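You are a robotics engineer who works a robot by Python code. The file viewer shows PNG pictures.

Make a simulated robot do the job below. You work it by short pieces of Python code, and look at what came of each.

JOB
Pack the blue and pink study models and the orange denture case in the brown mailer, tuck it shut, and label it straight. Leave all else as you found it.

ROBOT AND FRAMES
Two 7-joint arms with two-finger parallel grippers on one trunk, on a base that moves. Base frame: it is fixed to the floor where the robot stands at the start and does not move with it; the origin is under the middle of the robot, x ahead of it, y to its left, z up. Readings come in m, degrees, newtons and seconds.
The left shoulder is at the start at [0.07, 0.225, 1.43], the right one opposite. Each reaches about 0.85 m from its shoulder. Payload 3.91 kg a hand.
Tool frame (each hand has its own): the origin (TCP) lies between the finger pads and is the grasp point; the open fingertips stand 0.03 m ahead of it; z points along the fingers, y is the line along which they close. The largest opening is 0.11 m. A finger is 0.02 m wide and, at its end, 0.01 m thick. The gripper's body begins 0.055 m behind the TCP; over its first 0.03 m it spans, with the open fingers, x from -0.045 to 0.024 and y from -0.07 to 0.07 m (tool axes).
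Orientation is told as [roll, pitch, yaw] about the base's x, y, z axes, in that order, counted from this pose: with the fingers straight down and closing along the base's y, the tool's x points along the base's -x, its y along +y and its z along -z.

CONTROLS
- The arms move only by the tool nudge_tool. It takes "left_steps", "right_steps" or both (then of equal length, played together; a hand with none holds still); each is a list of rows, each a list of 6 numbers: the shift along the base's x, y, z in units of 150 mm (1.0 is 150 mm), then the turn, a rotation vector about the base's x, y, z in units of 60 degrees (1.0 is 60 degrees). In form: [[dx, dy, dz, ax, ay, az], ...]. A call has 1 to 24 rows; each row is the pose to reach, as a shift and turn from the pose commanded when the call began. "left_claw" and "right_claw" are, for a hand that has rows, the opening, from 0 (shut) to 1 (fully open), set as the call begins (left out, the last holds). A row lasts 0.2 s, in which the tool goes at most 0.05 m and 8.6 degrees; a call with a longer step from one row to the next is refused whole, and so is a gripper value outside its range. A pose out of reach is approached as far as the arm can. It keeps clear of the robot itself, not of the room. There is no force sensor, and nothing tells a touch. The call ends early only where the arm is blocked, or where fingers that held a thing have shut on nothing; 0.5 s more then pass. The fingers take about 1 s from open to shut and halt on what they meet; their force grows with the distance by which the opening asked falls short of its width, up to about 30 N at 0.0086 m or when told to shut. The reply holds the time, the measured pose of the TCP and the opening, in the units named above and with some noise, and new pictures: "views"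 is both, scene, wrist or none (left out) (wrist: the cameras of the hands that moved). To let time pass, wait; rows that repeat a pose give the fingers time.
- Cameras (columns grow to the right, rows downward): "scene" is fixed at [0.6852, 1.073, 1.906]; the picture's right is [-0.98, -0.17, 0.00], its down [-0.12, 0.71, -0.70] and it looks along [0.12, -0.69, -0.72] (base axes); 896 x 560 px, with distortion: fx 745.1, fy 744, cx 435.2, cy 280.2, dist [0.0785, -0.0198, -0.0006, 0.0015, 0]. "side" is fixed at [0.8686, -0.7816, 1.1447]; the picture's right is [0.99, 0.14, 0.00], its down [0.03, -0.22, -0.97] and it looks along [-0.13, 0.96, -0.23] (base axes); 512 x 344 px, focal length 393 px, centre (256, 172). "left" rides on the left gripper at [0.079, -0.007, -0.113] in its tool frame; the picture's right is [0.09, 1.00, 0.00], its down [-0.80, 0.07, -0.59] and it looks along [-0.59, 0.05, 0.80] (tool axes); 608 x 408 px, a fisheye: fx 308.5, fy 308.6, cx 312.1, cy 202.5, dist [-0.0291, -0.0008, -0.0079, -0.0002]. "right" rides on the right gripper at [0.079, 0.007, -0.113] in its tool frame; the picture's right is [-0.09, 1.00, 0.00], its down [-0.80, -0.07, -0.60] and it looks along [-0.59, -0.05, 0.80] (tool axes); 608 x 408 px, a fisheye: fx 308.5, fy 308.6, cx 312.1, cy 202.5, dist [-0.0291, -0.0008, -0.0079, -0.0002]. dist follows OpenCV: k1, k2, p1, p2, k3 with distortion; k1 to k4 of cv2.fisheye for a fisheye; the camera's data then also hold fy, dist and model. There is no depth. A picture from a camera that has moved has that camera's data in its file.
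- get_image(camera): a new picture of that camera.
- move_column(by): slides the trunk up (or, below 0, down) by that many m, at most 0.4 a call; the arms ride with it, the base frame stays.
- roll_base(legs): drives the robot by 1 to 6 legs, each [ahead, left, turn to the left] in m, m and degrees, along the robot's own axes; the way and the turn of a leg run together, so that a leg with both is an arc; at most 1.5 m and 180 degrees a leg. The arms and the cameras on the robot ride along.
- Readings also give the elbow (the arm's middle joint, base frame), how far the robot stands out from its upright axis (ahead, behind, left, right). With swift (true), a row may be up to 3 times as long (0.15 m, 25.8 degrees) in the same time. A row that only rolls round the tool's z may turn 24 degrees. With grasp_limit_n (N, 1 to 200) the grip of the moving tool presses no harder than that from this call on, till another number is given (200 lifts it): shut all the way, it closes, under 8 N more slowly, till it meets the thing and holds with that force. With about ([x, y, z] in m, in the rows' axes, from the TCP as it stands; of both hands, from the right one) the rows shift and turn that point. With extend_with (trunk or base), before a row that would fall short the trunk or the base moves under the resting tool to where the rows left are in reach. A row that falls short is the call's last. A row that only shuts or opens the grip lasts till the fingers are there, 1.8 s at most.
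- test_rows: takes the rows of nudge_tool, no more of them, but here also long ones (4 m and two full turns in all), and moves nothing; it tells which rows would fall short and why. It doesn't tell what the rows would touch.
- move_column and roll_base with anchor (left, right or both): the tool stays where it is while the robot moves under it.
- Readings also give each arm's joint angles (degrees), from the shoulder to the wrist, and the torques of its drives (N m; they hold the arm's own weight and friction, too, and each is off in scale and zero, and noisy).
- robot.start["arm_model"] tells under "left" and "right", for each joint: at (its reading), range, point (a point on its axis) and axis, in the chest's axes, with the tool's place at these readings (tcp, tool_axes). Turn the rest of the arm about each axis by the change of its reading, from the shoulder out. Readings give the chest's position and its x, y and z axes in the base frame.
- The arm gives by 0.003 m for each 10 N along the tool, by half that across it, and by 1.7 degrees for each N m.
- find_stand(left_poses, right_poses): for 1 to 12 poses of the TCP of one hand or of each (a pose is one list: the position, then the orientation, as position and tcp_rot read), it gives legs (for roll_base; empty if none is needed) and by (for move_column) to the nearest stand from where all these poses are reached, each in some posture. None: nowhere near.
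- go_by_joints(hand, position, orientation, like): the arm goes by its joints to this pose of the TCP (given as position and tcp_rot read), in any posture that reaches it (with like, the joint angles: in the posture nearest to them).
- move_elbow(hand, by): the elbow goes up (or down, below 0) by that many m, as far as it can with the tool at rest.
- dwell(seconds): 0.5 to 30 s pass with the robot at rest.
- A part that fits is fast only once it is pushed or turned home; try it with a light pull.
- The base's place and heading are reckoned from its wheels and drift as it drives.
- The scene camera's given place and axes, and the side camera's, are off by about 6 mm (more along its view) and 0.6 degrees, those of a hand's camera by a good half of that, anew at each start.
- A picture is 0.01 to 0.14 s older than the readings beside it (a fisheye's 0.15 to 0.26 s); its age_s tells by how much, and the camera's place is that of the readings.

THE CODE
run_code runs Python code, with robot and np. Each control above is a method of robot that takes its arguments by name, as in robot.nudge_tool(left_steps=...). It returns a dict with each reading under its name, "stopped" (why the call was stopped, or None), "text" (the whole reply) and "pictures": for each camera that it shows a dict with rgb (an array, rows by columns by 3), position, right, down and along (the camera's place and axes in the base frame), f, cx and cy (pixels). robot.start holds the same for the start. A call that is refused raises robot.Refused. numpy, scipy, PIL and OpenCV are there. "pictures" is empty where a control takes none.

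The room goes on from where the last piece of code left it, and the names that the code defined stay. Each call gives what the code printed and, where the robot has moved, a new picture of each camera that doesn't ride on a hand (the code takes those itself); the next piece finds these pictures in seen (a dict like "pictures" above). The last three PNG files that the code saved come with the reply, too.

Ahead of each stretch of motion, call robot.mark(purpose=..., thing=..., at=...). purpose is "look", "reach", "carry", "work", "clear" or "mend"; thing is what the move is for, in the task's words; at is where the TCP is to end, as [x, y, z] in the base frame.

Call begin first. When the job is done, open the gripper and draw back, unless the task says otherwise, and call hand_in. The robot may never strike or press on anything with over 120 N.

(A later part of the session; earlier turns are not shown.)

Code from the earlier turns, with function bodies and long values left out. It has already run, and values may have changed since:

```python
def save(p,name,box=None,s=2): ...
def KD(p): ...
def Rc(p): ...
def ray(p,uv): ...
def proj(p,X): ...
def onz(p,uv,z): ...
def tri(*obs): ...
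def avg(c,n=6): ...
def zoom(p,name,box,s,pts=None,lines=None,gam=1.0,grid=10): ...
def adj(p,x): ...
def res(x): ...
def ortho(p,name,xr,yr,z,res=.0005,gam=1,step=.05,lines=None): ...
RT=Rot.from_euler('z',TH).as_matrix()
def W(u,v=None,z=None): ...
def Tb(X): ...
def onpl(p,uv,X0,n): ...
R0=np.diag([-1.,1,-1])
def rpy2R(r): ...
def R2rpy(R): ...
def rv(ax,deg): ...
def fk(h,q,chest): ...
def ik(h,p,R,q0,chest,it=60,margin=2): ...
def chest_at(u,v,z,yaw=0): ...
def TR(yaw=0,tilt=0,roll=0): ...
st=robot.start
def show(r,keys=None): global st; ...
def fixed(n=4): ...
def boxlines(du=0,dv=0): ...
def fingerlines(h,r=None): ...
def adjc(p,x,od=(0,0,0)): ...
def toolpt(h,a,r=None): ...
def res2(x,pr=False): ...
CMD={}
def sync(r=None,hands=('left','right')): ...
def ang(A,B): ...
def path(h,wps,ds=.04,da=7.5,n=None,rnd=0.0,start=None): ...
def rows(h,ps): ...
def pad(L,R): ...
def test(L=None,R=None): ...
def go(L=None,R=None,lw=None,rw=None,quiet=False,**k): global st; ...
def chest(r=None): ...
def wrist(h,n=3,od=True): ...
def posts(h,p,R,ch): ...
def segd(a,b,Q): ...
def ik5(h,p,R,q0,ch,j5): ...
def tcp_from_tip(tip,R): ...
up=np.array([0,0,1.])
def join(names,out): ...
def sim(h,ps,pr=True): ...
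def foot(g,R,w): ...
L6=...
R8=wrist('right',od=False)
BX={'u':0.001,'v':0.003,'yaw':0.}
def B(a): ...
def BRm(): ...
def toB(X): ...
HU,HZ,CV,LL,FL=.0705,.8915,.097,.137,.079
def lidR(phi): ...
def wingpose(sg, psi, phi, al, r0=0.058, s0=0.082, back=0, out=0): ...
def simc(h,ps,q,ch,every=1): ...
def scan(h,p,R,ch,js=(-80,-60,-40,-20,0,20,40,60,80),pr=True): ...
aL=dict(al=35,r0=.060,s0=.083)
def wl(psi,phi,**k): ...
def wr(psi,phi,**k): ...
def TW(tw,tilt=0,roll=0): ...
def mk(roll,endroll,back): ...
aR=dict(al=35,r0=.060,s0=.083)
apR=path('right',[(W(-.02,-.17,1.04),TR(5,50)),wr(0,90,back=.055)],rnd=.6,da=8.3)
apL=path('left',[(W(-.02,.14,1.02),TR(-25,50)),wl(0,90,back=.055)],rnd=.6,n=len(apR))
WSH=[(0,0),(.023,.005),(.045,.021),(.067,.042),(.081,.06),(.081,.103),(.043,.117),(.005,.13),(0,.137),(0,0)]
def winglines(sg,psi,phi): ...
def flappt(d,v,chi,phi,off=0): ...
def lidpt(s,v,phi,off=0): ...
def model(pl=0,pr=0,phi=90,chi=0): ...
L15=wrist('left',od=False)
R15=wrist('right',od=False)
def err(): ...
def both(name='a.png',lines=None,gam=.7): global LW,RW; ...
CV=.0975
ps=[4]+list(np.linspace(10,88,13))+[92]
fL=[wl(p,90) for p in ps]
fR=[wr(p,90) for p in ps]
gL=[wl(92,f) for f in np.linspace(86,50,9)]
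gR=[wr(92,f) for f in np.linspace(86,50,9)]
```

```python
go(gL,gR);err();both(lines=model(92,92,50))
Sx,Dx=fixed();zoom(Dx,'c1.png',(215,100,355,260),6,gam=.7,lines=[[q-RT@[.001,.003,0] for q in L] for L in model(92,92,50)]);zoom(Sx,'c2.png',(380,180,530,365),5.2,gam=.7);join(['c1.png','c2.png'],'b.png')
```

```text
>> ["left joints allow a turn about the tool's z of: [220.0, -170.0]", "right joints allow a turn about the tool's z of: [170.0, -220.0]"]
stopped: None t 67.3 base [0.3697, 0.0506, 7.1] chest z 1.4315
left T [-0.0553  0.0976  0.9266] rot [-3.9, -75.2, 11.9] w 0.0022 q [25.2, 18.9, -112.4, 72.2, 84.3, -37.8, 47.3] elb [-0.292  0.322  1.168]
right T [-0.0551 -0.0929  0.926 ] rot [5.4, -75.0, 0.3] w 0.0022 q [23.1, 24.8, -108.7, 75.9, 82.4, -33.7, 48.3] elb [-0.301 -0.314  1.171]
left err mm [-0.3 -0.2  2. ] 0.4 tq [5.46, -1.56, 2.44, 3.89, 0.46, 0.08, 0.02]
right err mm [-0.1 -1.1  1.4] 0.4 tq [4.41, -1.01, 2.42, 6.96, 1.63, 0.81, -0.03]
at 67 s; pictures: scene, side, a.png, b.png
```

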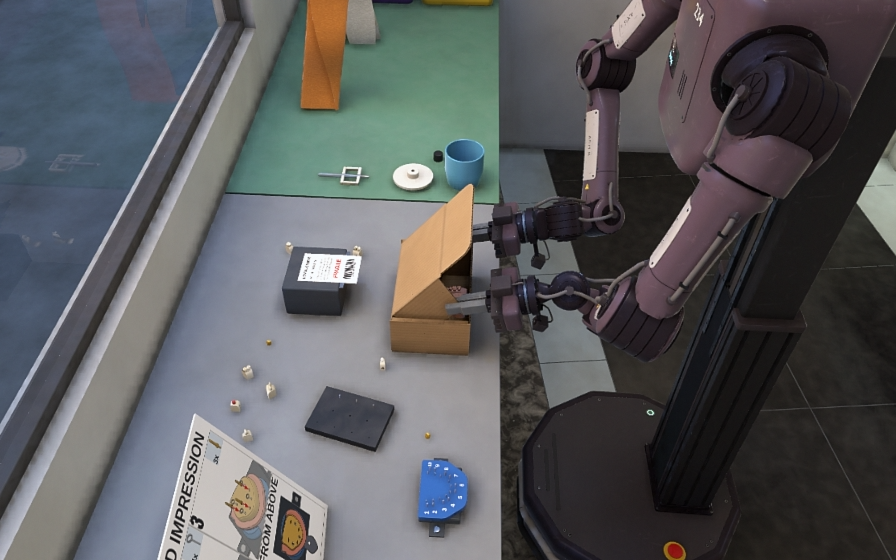

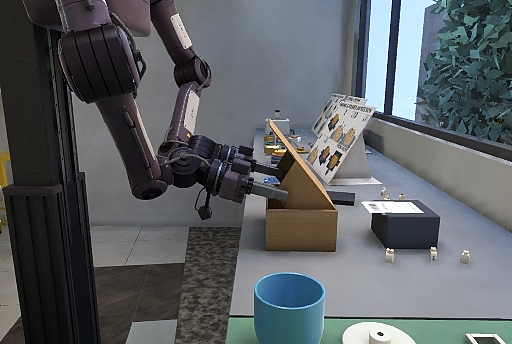

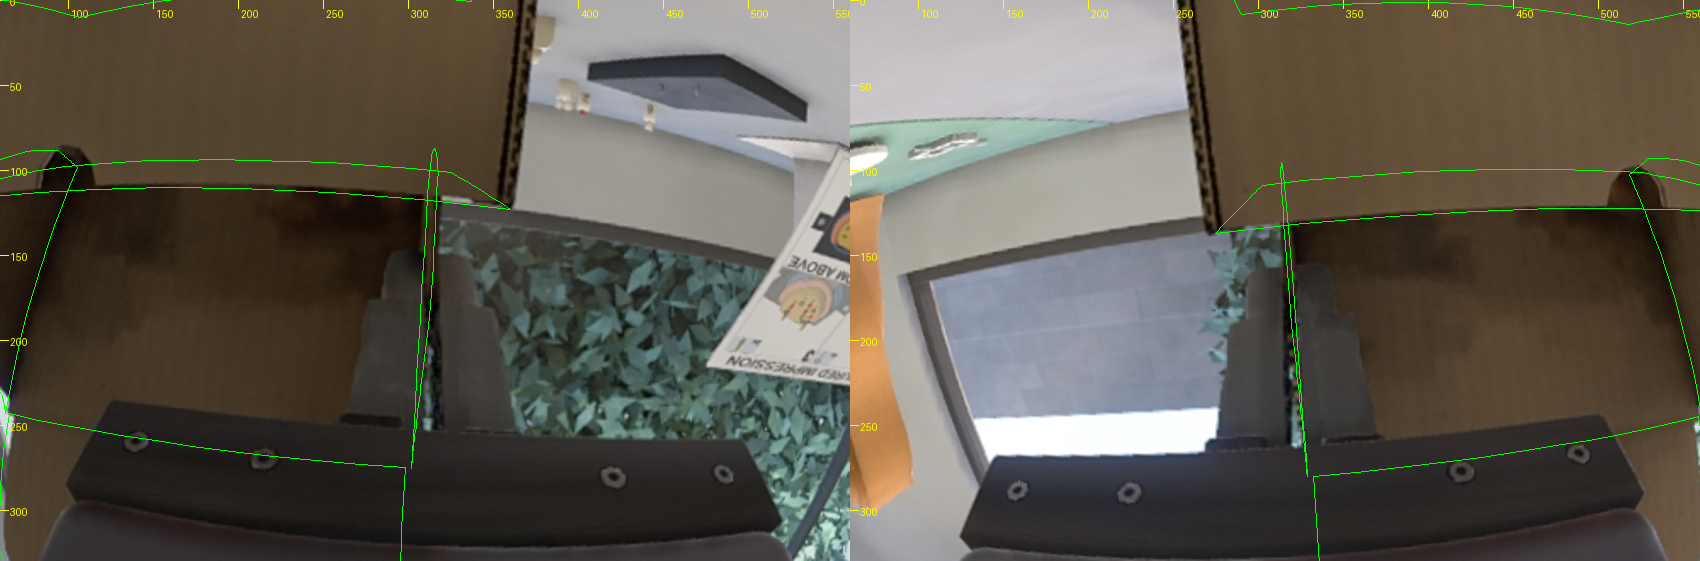

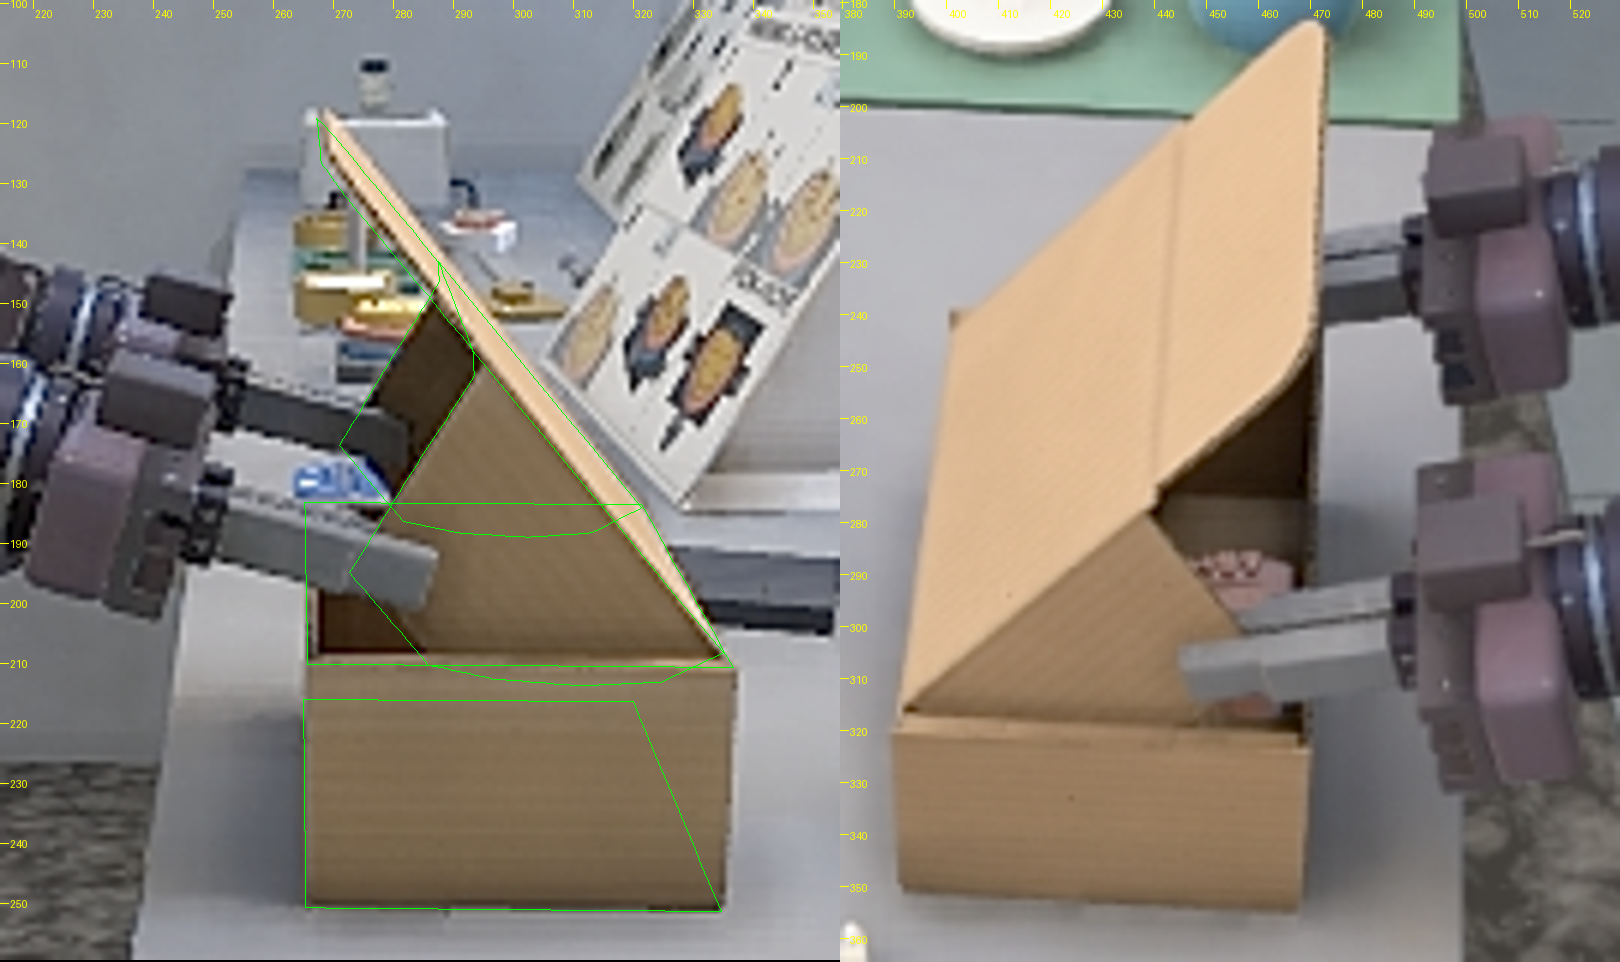

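```python
def handboxes(w,h):
    s=1 if h=='right' else -1;a=w/2
    bx={'rail':[(-.024,.024),(-.055,.055),(-.077,-.056)],'hous':[(-.029,.029),(-.05,.05),(-.105,-.075)],'sbox':[(-.046,-.02),(-.02,.02),(-.098,-.055)],'flange':[(-.034,.034),(-.034,.034),(-.15,-.105)],'wrist':[(-.048,.048),(-.048,.048),(-.23,-.15)],'cam':[(.069,.099),(s*.007-.012,s*.007+.012),(-.137,-.106)],'arm':[(0,.08),(-.01,.01),(-.125,-.117)]}
    for n,g in (('+',1),('-',-1)):
        bx['tip'+n]=[(-.01,.01),tuple(sorted((g*a,g*(a+.01)))),(0,.03)]
        bx['fin'+n]=[(-.011,.011),tuple(sorted((g*a,g*(a+.014)))),(-.045,0)]
        bx['car'+n]=[(-.014,.014),tuple(sorted((g*a,g*(a+.015)))),(-.07,-.045)]
    return bx
def clear(h,pose,w,Q):
    X=(Q-pose[0])@pose[1];best=(9,'')
    for n,b in handboxes(w,h).items():
        b=np.array(b);d=np.maximum(b[:,0]-X,X-b[:,1]);dd=np.linalg.norm(np.maximum(d,0),axis=1)+np.minimum(d.max(1),0)
        if dd.min()<best[0]: best=(round(float(dd.min()),4),n)
    return best
def cloud(phi,chi):
    vs=np.arange(-.096,.0961,.004)
    lid=np.array([lidpt(s,v,phi,.0015) for s in np.arange(0,LL+.001,.003) for v in vs])
    flap=np.array([flappt(d,v,chi,phi,.0015) for d in np.arange(0,FL+.001,.002) for v in vs])
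    wing=np.array([lidpt(s,sg*CV,phi,-r) for sg in (-1,1) for r in np.arange(0,.082,.004) for s in np.arange(.04,.131-.346*r,.004)])
    rim=np.array([B([u,v,z]) for z in np.arange(.89,.80,-.008) for u,v in [(u,s*.108) for u in np.arange(-.072,.073,.004) for s in(-1,1)]+[(s*.072,v) for v in np.arange(-.108,.109,.004) for s in (-1,1)]])
    return dict(lid=lid,flap=flap,wing=wing,rim=rim)
def pushpose(c,w,beta=0,al=35):
    "left hand; c = inner lower corner of the front finger"
    R=BRm()@rv([0,1,0],-beta)@rv([0,0,1],-90)@rv([0,1,0],-al)@R0
    return np.array(c)-R@np.array([.01,-w/2,.03]),R
def tipp(t,R): return (tcp_from_tip(B(t),R),R)
WP=.07;DP=.052;VP=.005
out1=[wl(92,50,back=b) for b in (.025,.055)]
wps=[tipp([-.10,.14,1.0],TR(-25,62)),tipp([-.06,.12,1.10],TR(-60,45)),pushpose(flappt(DP,VP+.02,0,50)+.045*up,WP),pushpose(flappt(DP,VP,0,50)+.025*up,WP)]
over=path('left',wps,start=out1[-1],rnd=.6,da=8)
cl=cloud(50,0);Q=np.vstack(list(cl.values()))
print([clear('left',p,WP,Q) for p in over])
fold=[pushpose(flappt(DP,VP,c,50,.0015),WP) for c in np.linspace(0,95,9)]
simc('left',out1+over+fold,st['left_joint angles'],chest(),2)
test(out1+over+fold)
for c in (60,80,90,95,100,105,110):
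    cl=cloud(50,c);p=pushpose(flappt(DP,VP,c,50,.0015),WP)
    print(c,'R-flap',clear('right',CMD['right'],.003,cl['flap']),'L-lid',clear('left',p,WP,cl['lid']),'L-flap',clear('left',p,WP,cl['flap']))
```

```text
[(0.0488, 'tip-'), (0.0594, 'tip-'), (0.0687, 'tip-'), (0.0616, 'tip-'), (0.0485, 'tip-'), (0.0358, 'tip-'), (0.0314, 'tip-'), (0.0365, 'tip-'), (0.0409, 'tip-'), (0.0374, 'tip-'), (0.0312, 'tip-'), (0.0271, 'tip-'), (0.0215, 'tip-'), (0.007, 'tip-')]
left 0 [-0.079  0.097  0.931] [  16.   21. -101.   76.   82.  -28.   41.] 0.0 elb [-0.335  0.333  1.155]
left 2 [-0.112  0.111  0.958] [ 11.  33. -96.  94.  76. -22.  33.] 0.0001 elb [-0.364  0.389  1.173]
left 4 [-0.118  0.14   0.996] [  19.   53. -100.  113.   59.  -23.   36.] 0.0001 elb [-0.351  0.471  1.245]
left 6 [-0.11   0.151  1.036] [  31.   69. -100.  125.   33.  -23.   44.] 0.0001 elb [-0.35   0.516  1.322]
left 8 [-0.09   0.147  1.078] [ 45.  76. -93. 130.  -0. -20.  57.] 0.0 elb [-0.349  0.53   1.367]
left 10 [-0.068  0.137  1.115] [ 58.  73. -85. 127. -29.  -9.  67.] 0.0001 elb [-0.322  0.525  1.378]
left 12 [-0.043  0.093  1.117] [ 65.  59. -84. 117. -44.  -3.  64.] 0.0 elb [-0.254  0.489  1.362]
left 14 [-0.019  0.043  1.109] [ 71.  42. -86. 102. -54.   4.  57.] 0.0 elb [-0.187  0.43   1.358]
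left 16 [-0.012  0.017  1.068] [ 69.  35. -89.  94. -51.   3.  53.] 0.0 elb [-0.172  0.4    1.34 ]
left 18 [-0.026  0.017  1.051] [ 67.  36. -90.  95. -49.   1.  52.] 0.0001 elb [-0.177  0.403  1.332]
left 20 [-0.032  0.017  1.031] [ 65.  35. -91.  94. -47.   0.  50.] 0.0002 elb [-0.18   0.402  1.323]
left 22 [-0.029  0.017  1.009] [ 63.  34. -92.  91. -45.   0.  48.] 0.0 elb [-0.18   0.395  1.314]
left 24 [-0.018  0.017  0.991] [ 62.  32. -93.  86. -44.   2.  46.] 0.0 elb [-0.177  0.385  1.308]
TEST 25 every row is in reach
60 R-flap (0.0035, 'sbox') L-lid (0.0079, 'tip+') L-flap (0.0006, 'tip-')
80 R-flap (0.0139, 'car+') L-lid (0.0016, 'tip+') L-flap (0.0006, 'tip-')
90 R-flap (0.0052, 'fin+') L-lid (0.001, 'tip+') L-flap (0.0006, 'tip-')
95 R-flap (0.0015, 'fin+') L-lid (0.0008, 'tip+') L-flap (0.0006, 'tip-')
100 R-flap (-0.0017, 'fin+') L-lid (0.0012, 'tip+') L-flap (0.0006, 'tip-')
105 R-flap (-0.0044, 'fin+') L-lid (0.0019, 'tip+') L-flap (0.0006, 'tip-')
110 R-flap (-0.002, 'fin+') L-lid (0.003, 'tip+') L-flap (0.0006, 'tip-')
at 67 s; pictures: scene, side
```

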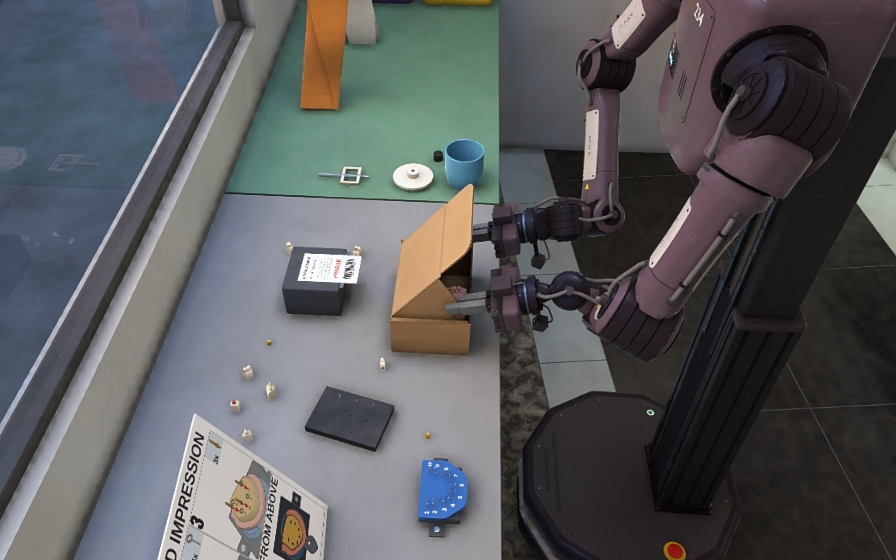

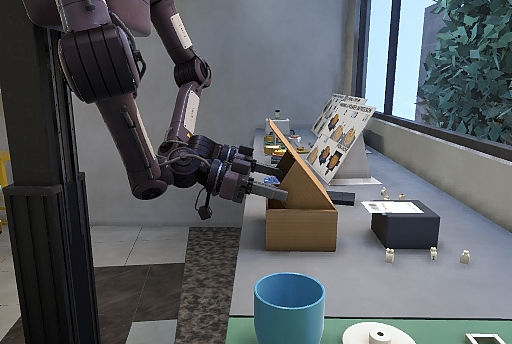

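```python
robot.mark(purpose='reach',thing='front flap of the brown mailer',at=list(map(float,over[-1][0])))
go([CMD['left']],[CMD['right']],lw=.016,rw=0,grasp_limit_n=22,quiet=True);print(st['left_gripper_width'],st['right_gripper_width'])
go(out1+over,lw=WP);err()
def views(lines=None,name='b.png'):
    global Sx,Dx
    Sx,Dx=fixed();ll=None if lines is None else [[q-RT@[.001,.003,0] for q in L] for L in lines]
    zoom(Dx,'c1.png',(215,100,355,260),6,gam=.7,lines=ll);zoom(Sx,'c2.png',(370,180,520,365),5.2,gam=.7);join(['c1.png','c2.png'],name)
both(lines=model(90,92,50));views(model(90,92,50))
```

```text
>> ["left joints allow a turn about the tool's z of: [220.0, -170.0]", "right joints allow a turn about the tool's z of: [170.0, -220.0]"]
0.0156 0.0024
>> ["left joints allow a turn about the tool's z of: [260.0, -130.0]"]
stopped: None t 72.4 base [0.3696, 0.0506, 7.1] chest z 1.432
left T [-0.014   0.016   1.0922] rot [-0.2, -35.1, -83.2] w 0.0693 q [67.3, 36.0, -82.5, 97.4, -56.7, 0.9, 54.3] elb [-0.173  0.406  1.332]
right T [-0.0538 -0.0922  0.9249] rot [5.1, -74.8, 0.4] w 0.0024 q [23.2, 25.0, -108.7, 76.3, 82.2, -33.9, 48.2] elb [-0.299 -0.316  1.172]
left err mm [-0.4 -1.   0.6] 0.2 tq [15.78, -0.36, 9.07, 2.54, 0.86, 0.34, -0.04]
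right err mm [ 1.2 -0.3  0.3] 0.2 tq [4.21, 0.16, 2.72, 5.93, 1.49, 0.37, -0.04]
at 72 s; pictures: scene, side, a.png, b.png
```

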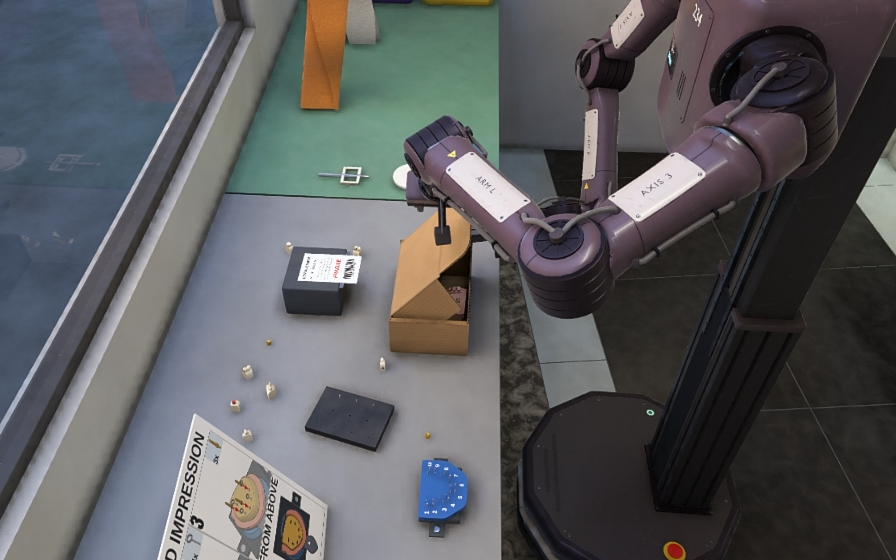

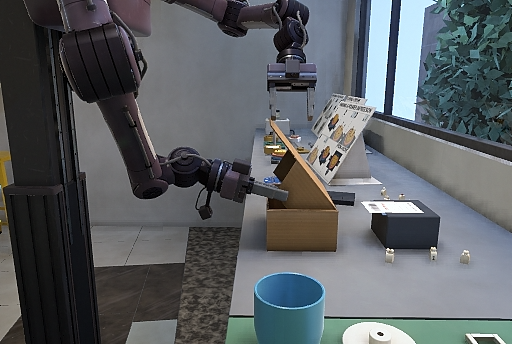

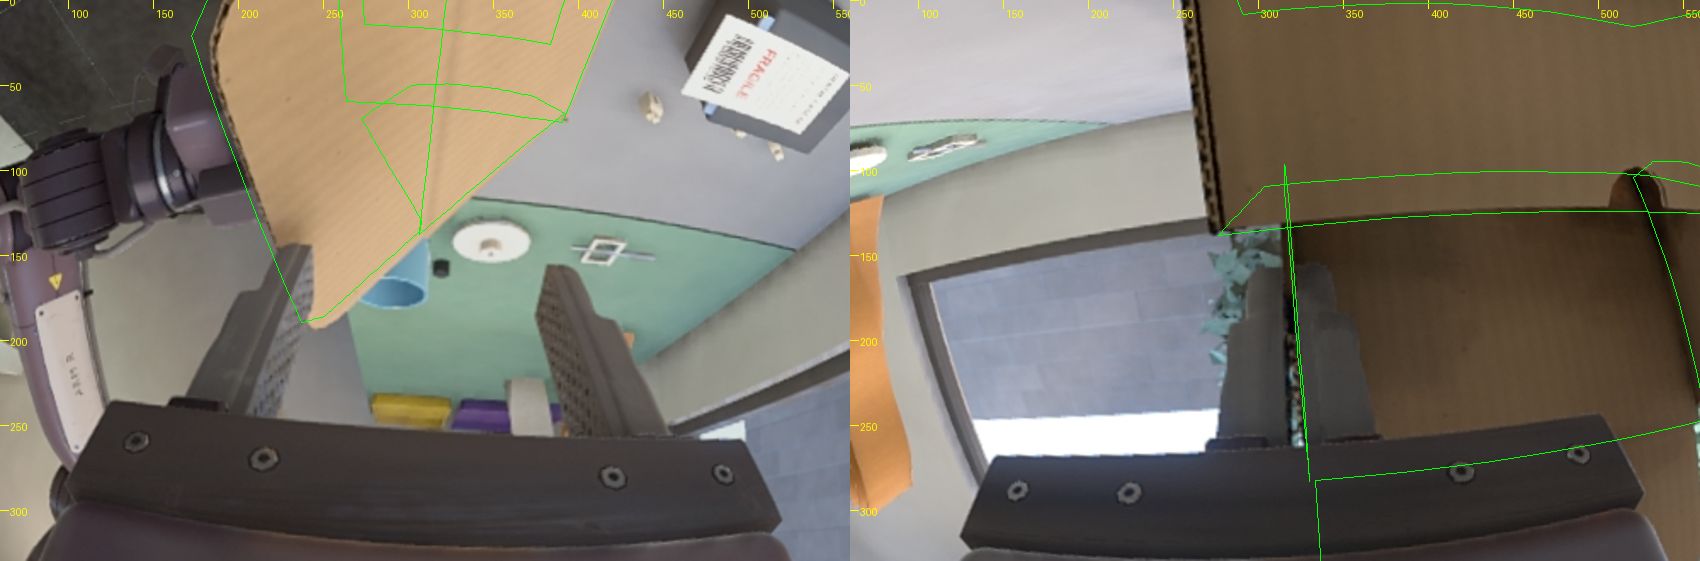

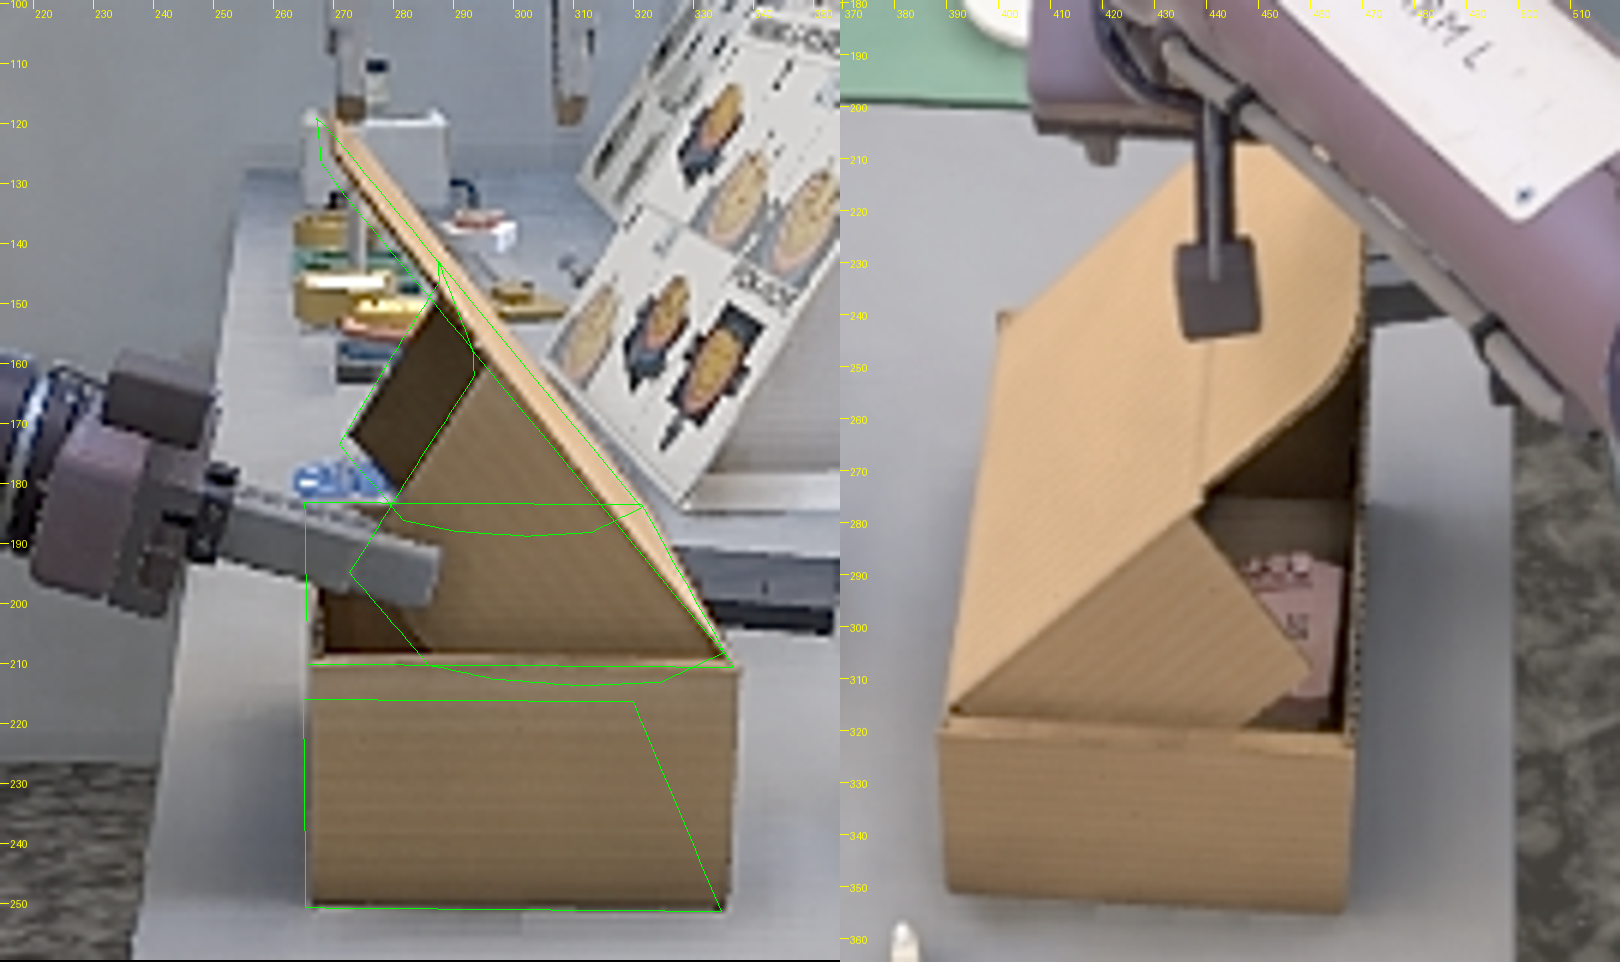

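```python
BX.update(u=.0048);DP=.0505
fold=[pushpose(flappt(DP,VP,c,50,.0015),WP) for c in np.linspace(0,90,9)]
if test(fold):
    robot.mark(purpose='work',thing='front flap of the brown mailer',at=list(map(float,fold[-1][0])))
    go(fold);err()
both(lines=model(90,92,50,90));views(model(90,92,50,90))
```

```text
TEST 9 every row is in reach
>> ["left joints allow a turn about the tool's z of: [250.0, -160.0]"]
stopped: None t 74.5 base [0.3696, 0.0506, 7.1] chest z 1.432
left T [-0.0171  0.0165  0.9966] rot [-0.5, -35.3, -83.2] w 0.0702 q [58.9, 32.4, -87.0, 86.9, -47.8, -0.3, 43.8] elb [-0.184  0.392  1.295]
right T [-0.0535 -0.0919  0.9258] rot [4.8, -74.7, 0.7] w 0.0024 q [23.3, 25.0, -108.6, 76.3, 82.0, -34.1, 48.2] elb [-0.299 -0.316  1.172]
left err mm [ 0.3 -0.5  1.2] 0.5 tq [13.59, 1.28, 7.21, 2.02, 0.76, -0.29, -0.12]
right err mm [ 1.5 -0.1  1.2] 0.3 tq [4.2, -0.55, 2.67, 7.03, 2.33, 0.81, 0.01]
at 75 s; pictures: scene, side, a.png, b.png
```

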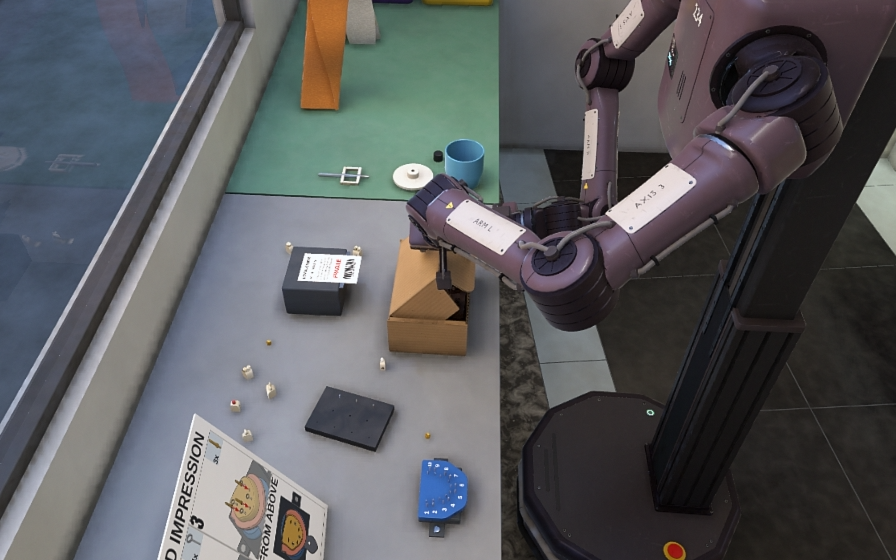

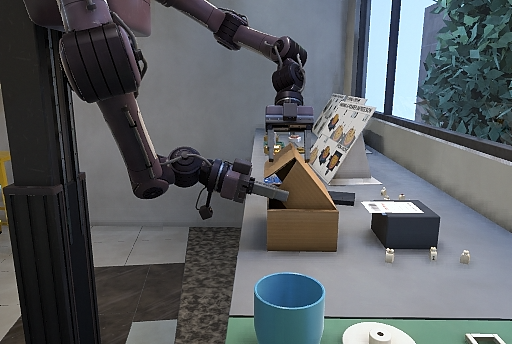

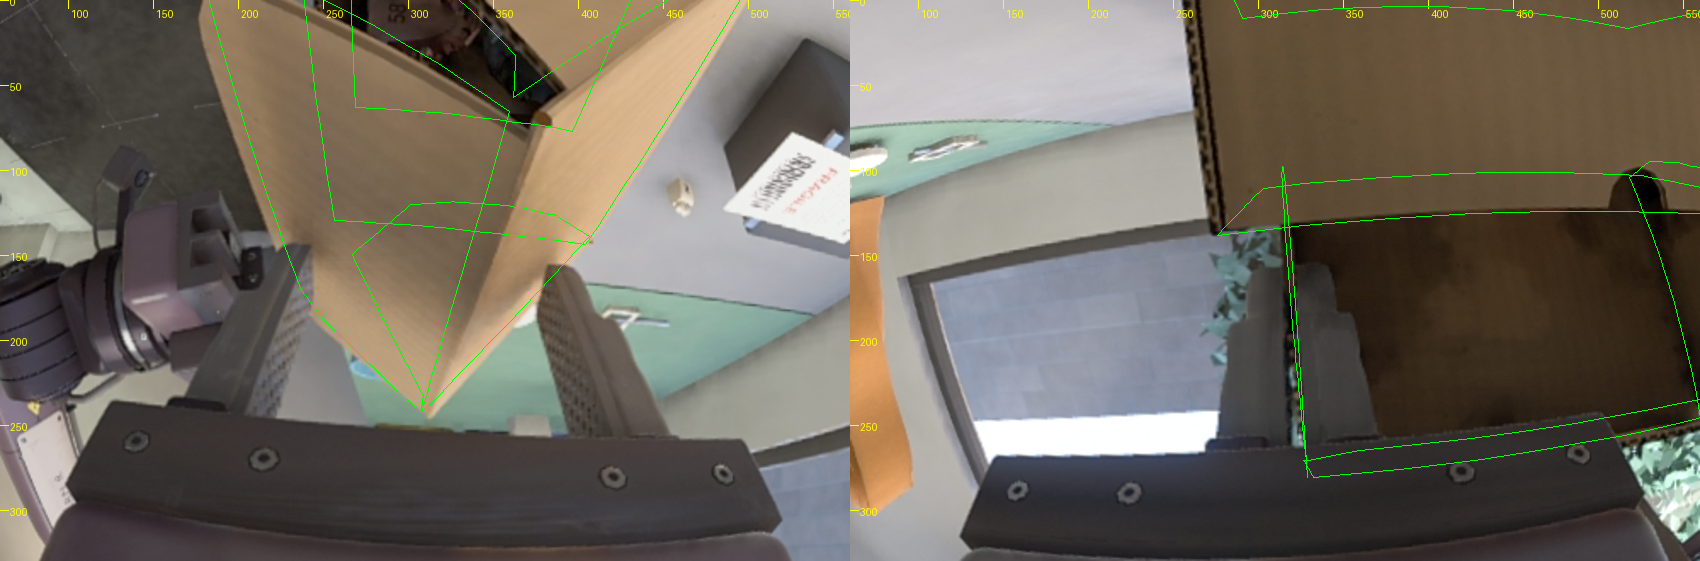

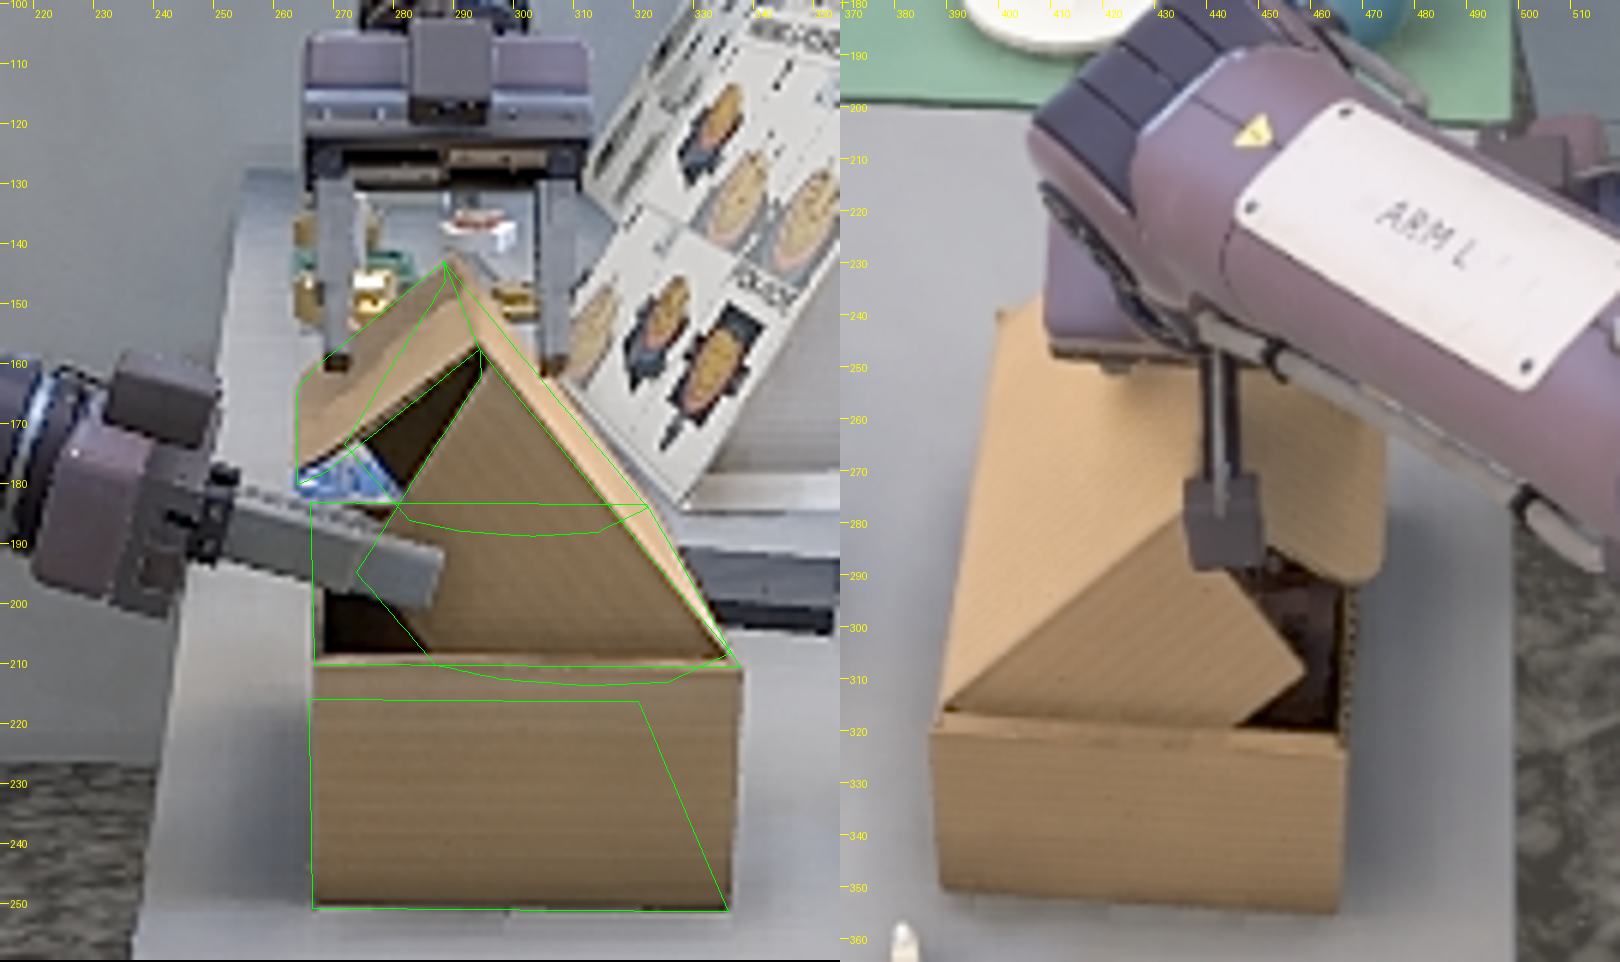

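```python
pr,Rr=CMD['right']
outR=[(pr-Rr[:,2]*b-up*dz,Rr) for b,dz in ((.02,.003),(.055,.006),(.085,0))]
robot.mark(purpose='clear',thing='right wing of the brown mailer',at=list(map(float,outR[-1][0])))
go(R=[CMD['right']],rw=.016,quiet=True);print(st['right_gripper_width'])
if test(R=outR): go(R=outR)
err()
BX.update(u=.007,yaw=-1.3)
both(lines=model(90,92,50,86));views(model(90,92,50,86))
```

```text
>> ["right joints allow a turn about the tool's z of: [170.0, -220.0]"]
0.0163
TEST 3 every row is in reach
>> ["right joints allow a turn about the tool's z of: [180.0, -200.0]"]
stopped: None t 76.4 base [0.3696, 0.0506, 7.1] chest z 1.4317
left T [-0.0166  0.0179  0.9967] rot [-0.4, -35.3, -83.2] w 0.0701 q [59.9, 32.4, -88.5, 86.8, -46.9, 0.3, 44.3] elb [-0.18   0.387  1.302]
right T [-0.1384 -0.0911  0.9477] rot [4.6, -74.6, 1.0] w 0.0163 q [2.2, 28.9, -91.3, 89.2, 83.7, -15.8, 32.2] elb [-0.394 -0.335  1.159]
left err mm [0.8 0.8 1.3] 0.5 tq [14.98, 0.55, 7.98, 2.02, 0.86, -0.27, -0.08]
right err mm [-1.3 -1.   1.1] 0.4 tq [1.72, 0.02, 1.19, 8.48, 1.23, 0.66, 0.04]
at 77 s; pictures: scene, side, a.png, b.png
```

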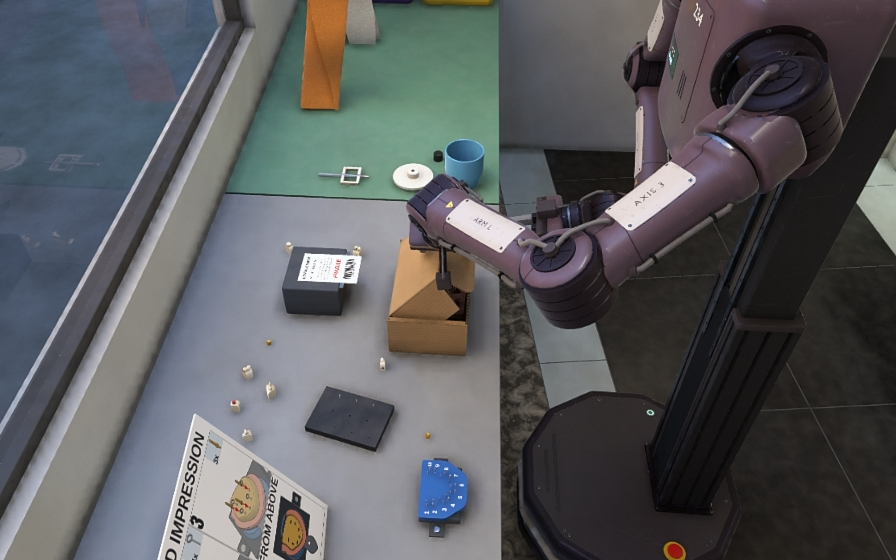

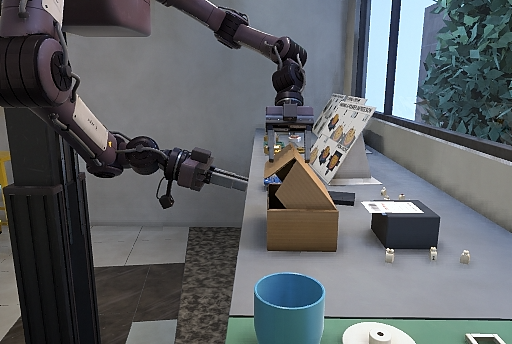

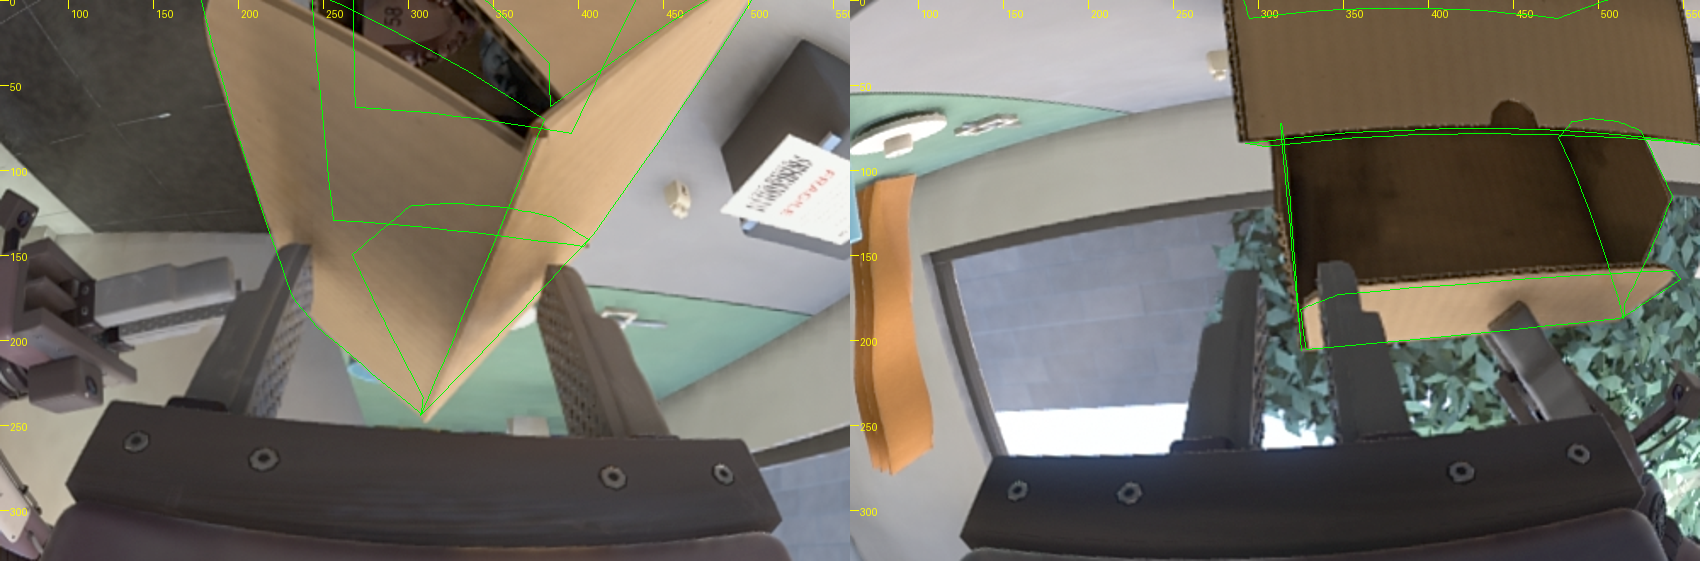

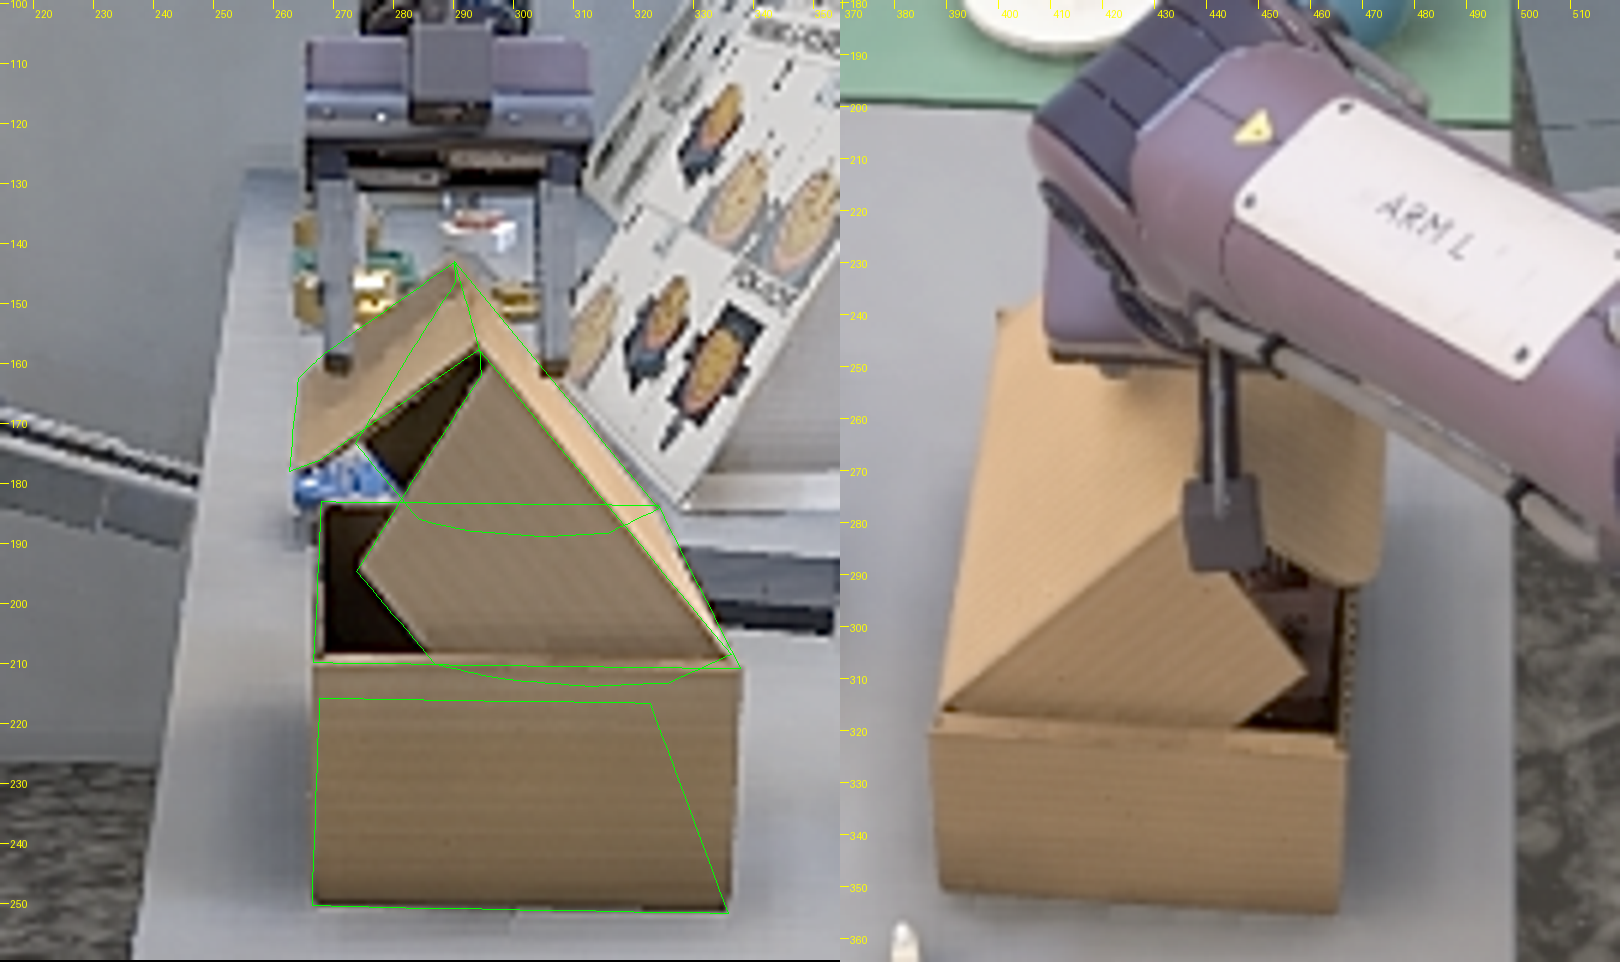

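```python
sync()
w=st['left_gripper_width']
cf=toB(toolpt('left',[.01,-w/2,.03]));cb=toB(toolpt('left',[.01,w/2,.03]))
def inlid(c,phi): return (c-[HU,0,HZ])@lidR(phi)
def inflap(c,chi,phi): return (inlid(c,phi)-[0,0,LL])@rv([0,1,0],-chi)
cF=inflap(cf,87,50);cB=inlid(cb,50);print(cF,cB)
def wedge(phi,chi,al=35):
    a=flappt(cF[2],cF[1],chi,phi,cF[0]);b=lidpt(cB[2],cF[1],phi,min(cB[0],cF[0]));d=(b-a)@BRm()
    beta=np.degrees(np.arctan2(d[2],d[0]));w=np.linalg.norm(d)
    return pushpose(a,w,beta,al),w,beta
for f,c in [(50,87),(48,95),(45,105),(42,110),(38,110),(33,110),(26,110),(22,107)]:
    p,w,b=wedge(f,c);print(f,c,Tb(p[0]),round(w,4),round(b,1),'tip',toB(flappt(.081,0,c,f)),clear('left',p,w,cloud(f,c)['rim']))
ps=[wedge(f,c)[0] for f,c in [(49,90),(47.5,96),(45,104),(42,109),(39,110)]]
if test(ps+[wedge(f,110)[0] for f in (33,27)]):
    robot.mark(purpose='work',thing='front flap of the brown mailer',at=list(map(float,wedge(25,110)[0][0])))
    go(ps,lw=wedge(39,110)[1],grasp_limit_n=10);err()
both(lines=model(90,90,39,110));views(model(90,90,39,110))
```

```text
[0.0011 0.0044 0.051 ] [0.0025 0.0059 0.0954]
50 87 [-0.0166  0.017   0.9963] 0.069 -1.1 tip [-0.0823  0.      0.9477] (0.0769, 'tip-')
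48 95 [-0.0204  0.0171  0.9901] 0.0646 5.7 tip [-0.0764 -0.      0.9341] (0.066, 'tip-')
45 105 [-0.025   0.0172  0.9816] 0.0586 14.9 tip [-0.0669  0.      0.9182] (0.053, 'tip-')
42 110 [-0.0291  0.0173  0.9745] 0.0555 21.0 tip [-0.0617  0.      0.9081] (0.0441, 'tip-')
38 110 [-0.0347  0.0174  0.9669] 0.0555 25.0 tip [-0.0625  0.      0.8988] (0.0345, 'tip-')
33 110 [-0.0408  0.0175  0.9568] 0.0555 30.0 tip [-0.0626 -0.      0.8872] (0.0226, 'tip-')
26 110 [-0.0479  0.0177  0.9418] 0.0555 37.0 tip [-0.0611  0.      0.871 ] (0.007, 'tip-')
22 107 [-0.0516  0.0178  0.9337] 0.0574 39.1 tip [-0.0636  0.      0.8621] (-0.001, 'tip-')
TEST 7 every row is in reach
>> ["left joints allow a turn about the tool's z of: [220.0, -220.0]"]
stopped: None t 78.0 base [0.3697, 0.0506, 7.1] chest z 1.4316
left T [-0.0335  0.016   0.9684] rot [28.7, -31.3, -100.6] w 0.0563 q [51.1, 39.3, -94.5, 98.3, -19.0, -18.7, 22.5] elb [-0.222  0.42   1.276]
right T [-0.1381 -0.0912  0.9475] rot [4.8, -74.6, 0.7] w 0.0163 q [2.3, 28.9, -91.4, 89.1, 83.7, -15.8, 32.3] elb [-0.393 -0.333  1.158]
left err mm [-0.1 -1.4 -0.4] 0.3 tq [11.85, 2.54, 6.66, 4.02, 0.68, -0.01, -0.05]
right err mm [ 0.3 -0.1 -0.2] 0.1 tq [1.58, 0.17, 1.07, 8.43, 1.37, 0.66, -0.02]
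at 78 s; pictures: scene, side, a.png, b.png
```

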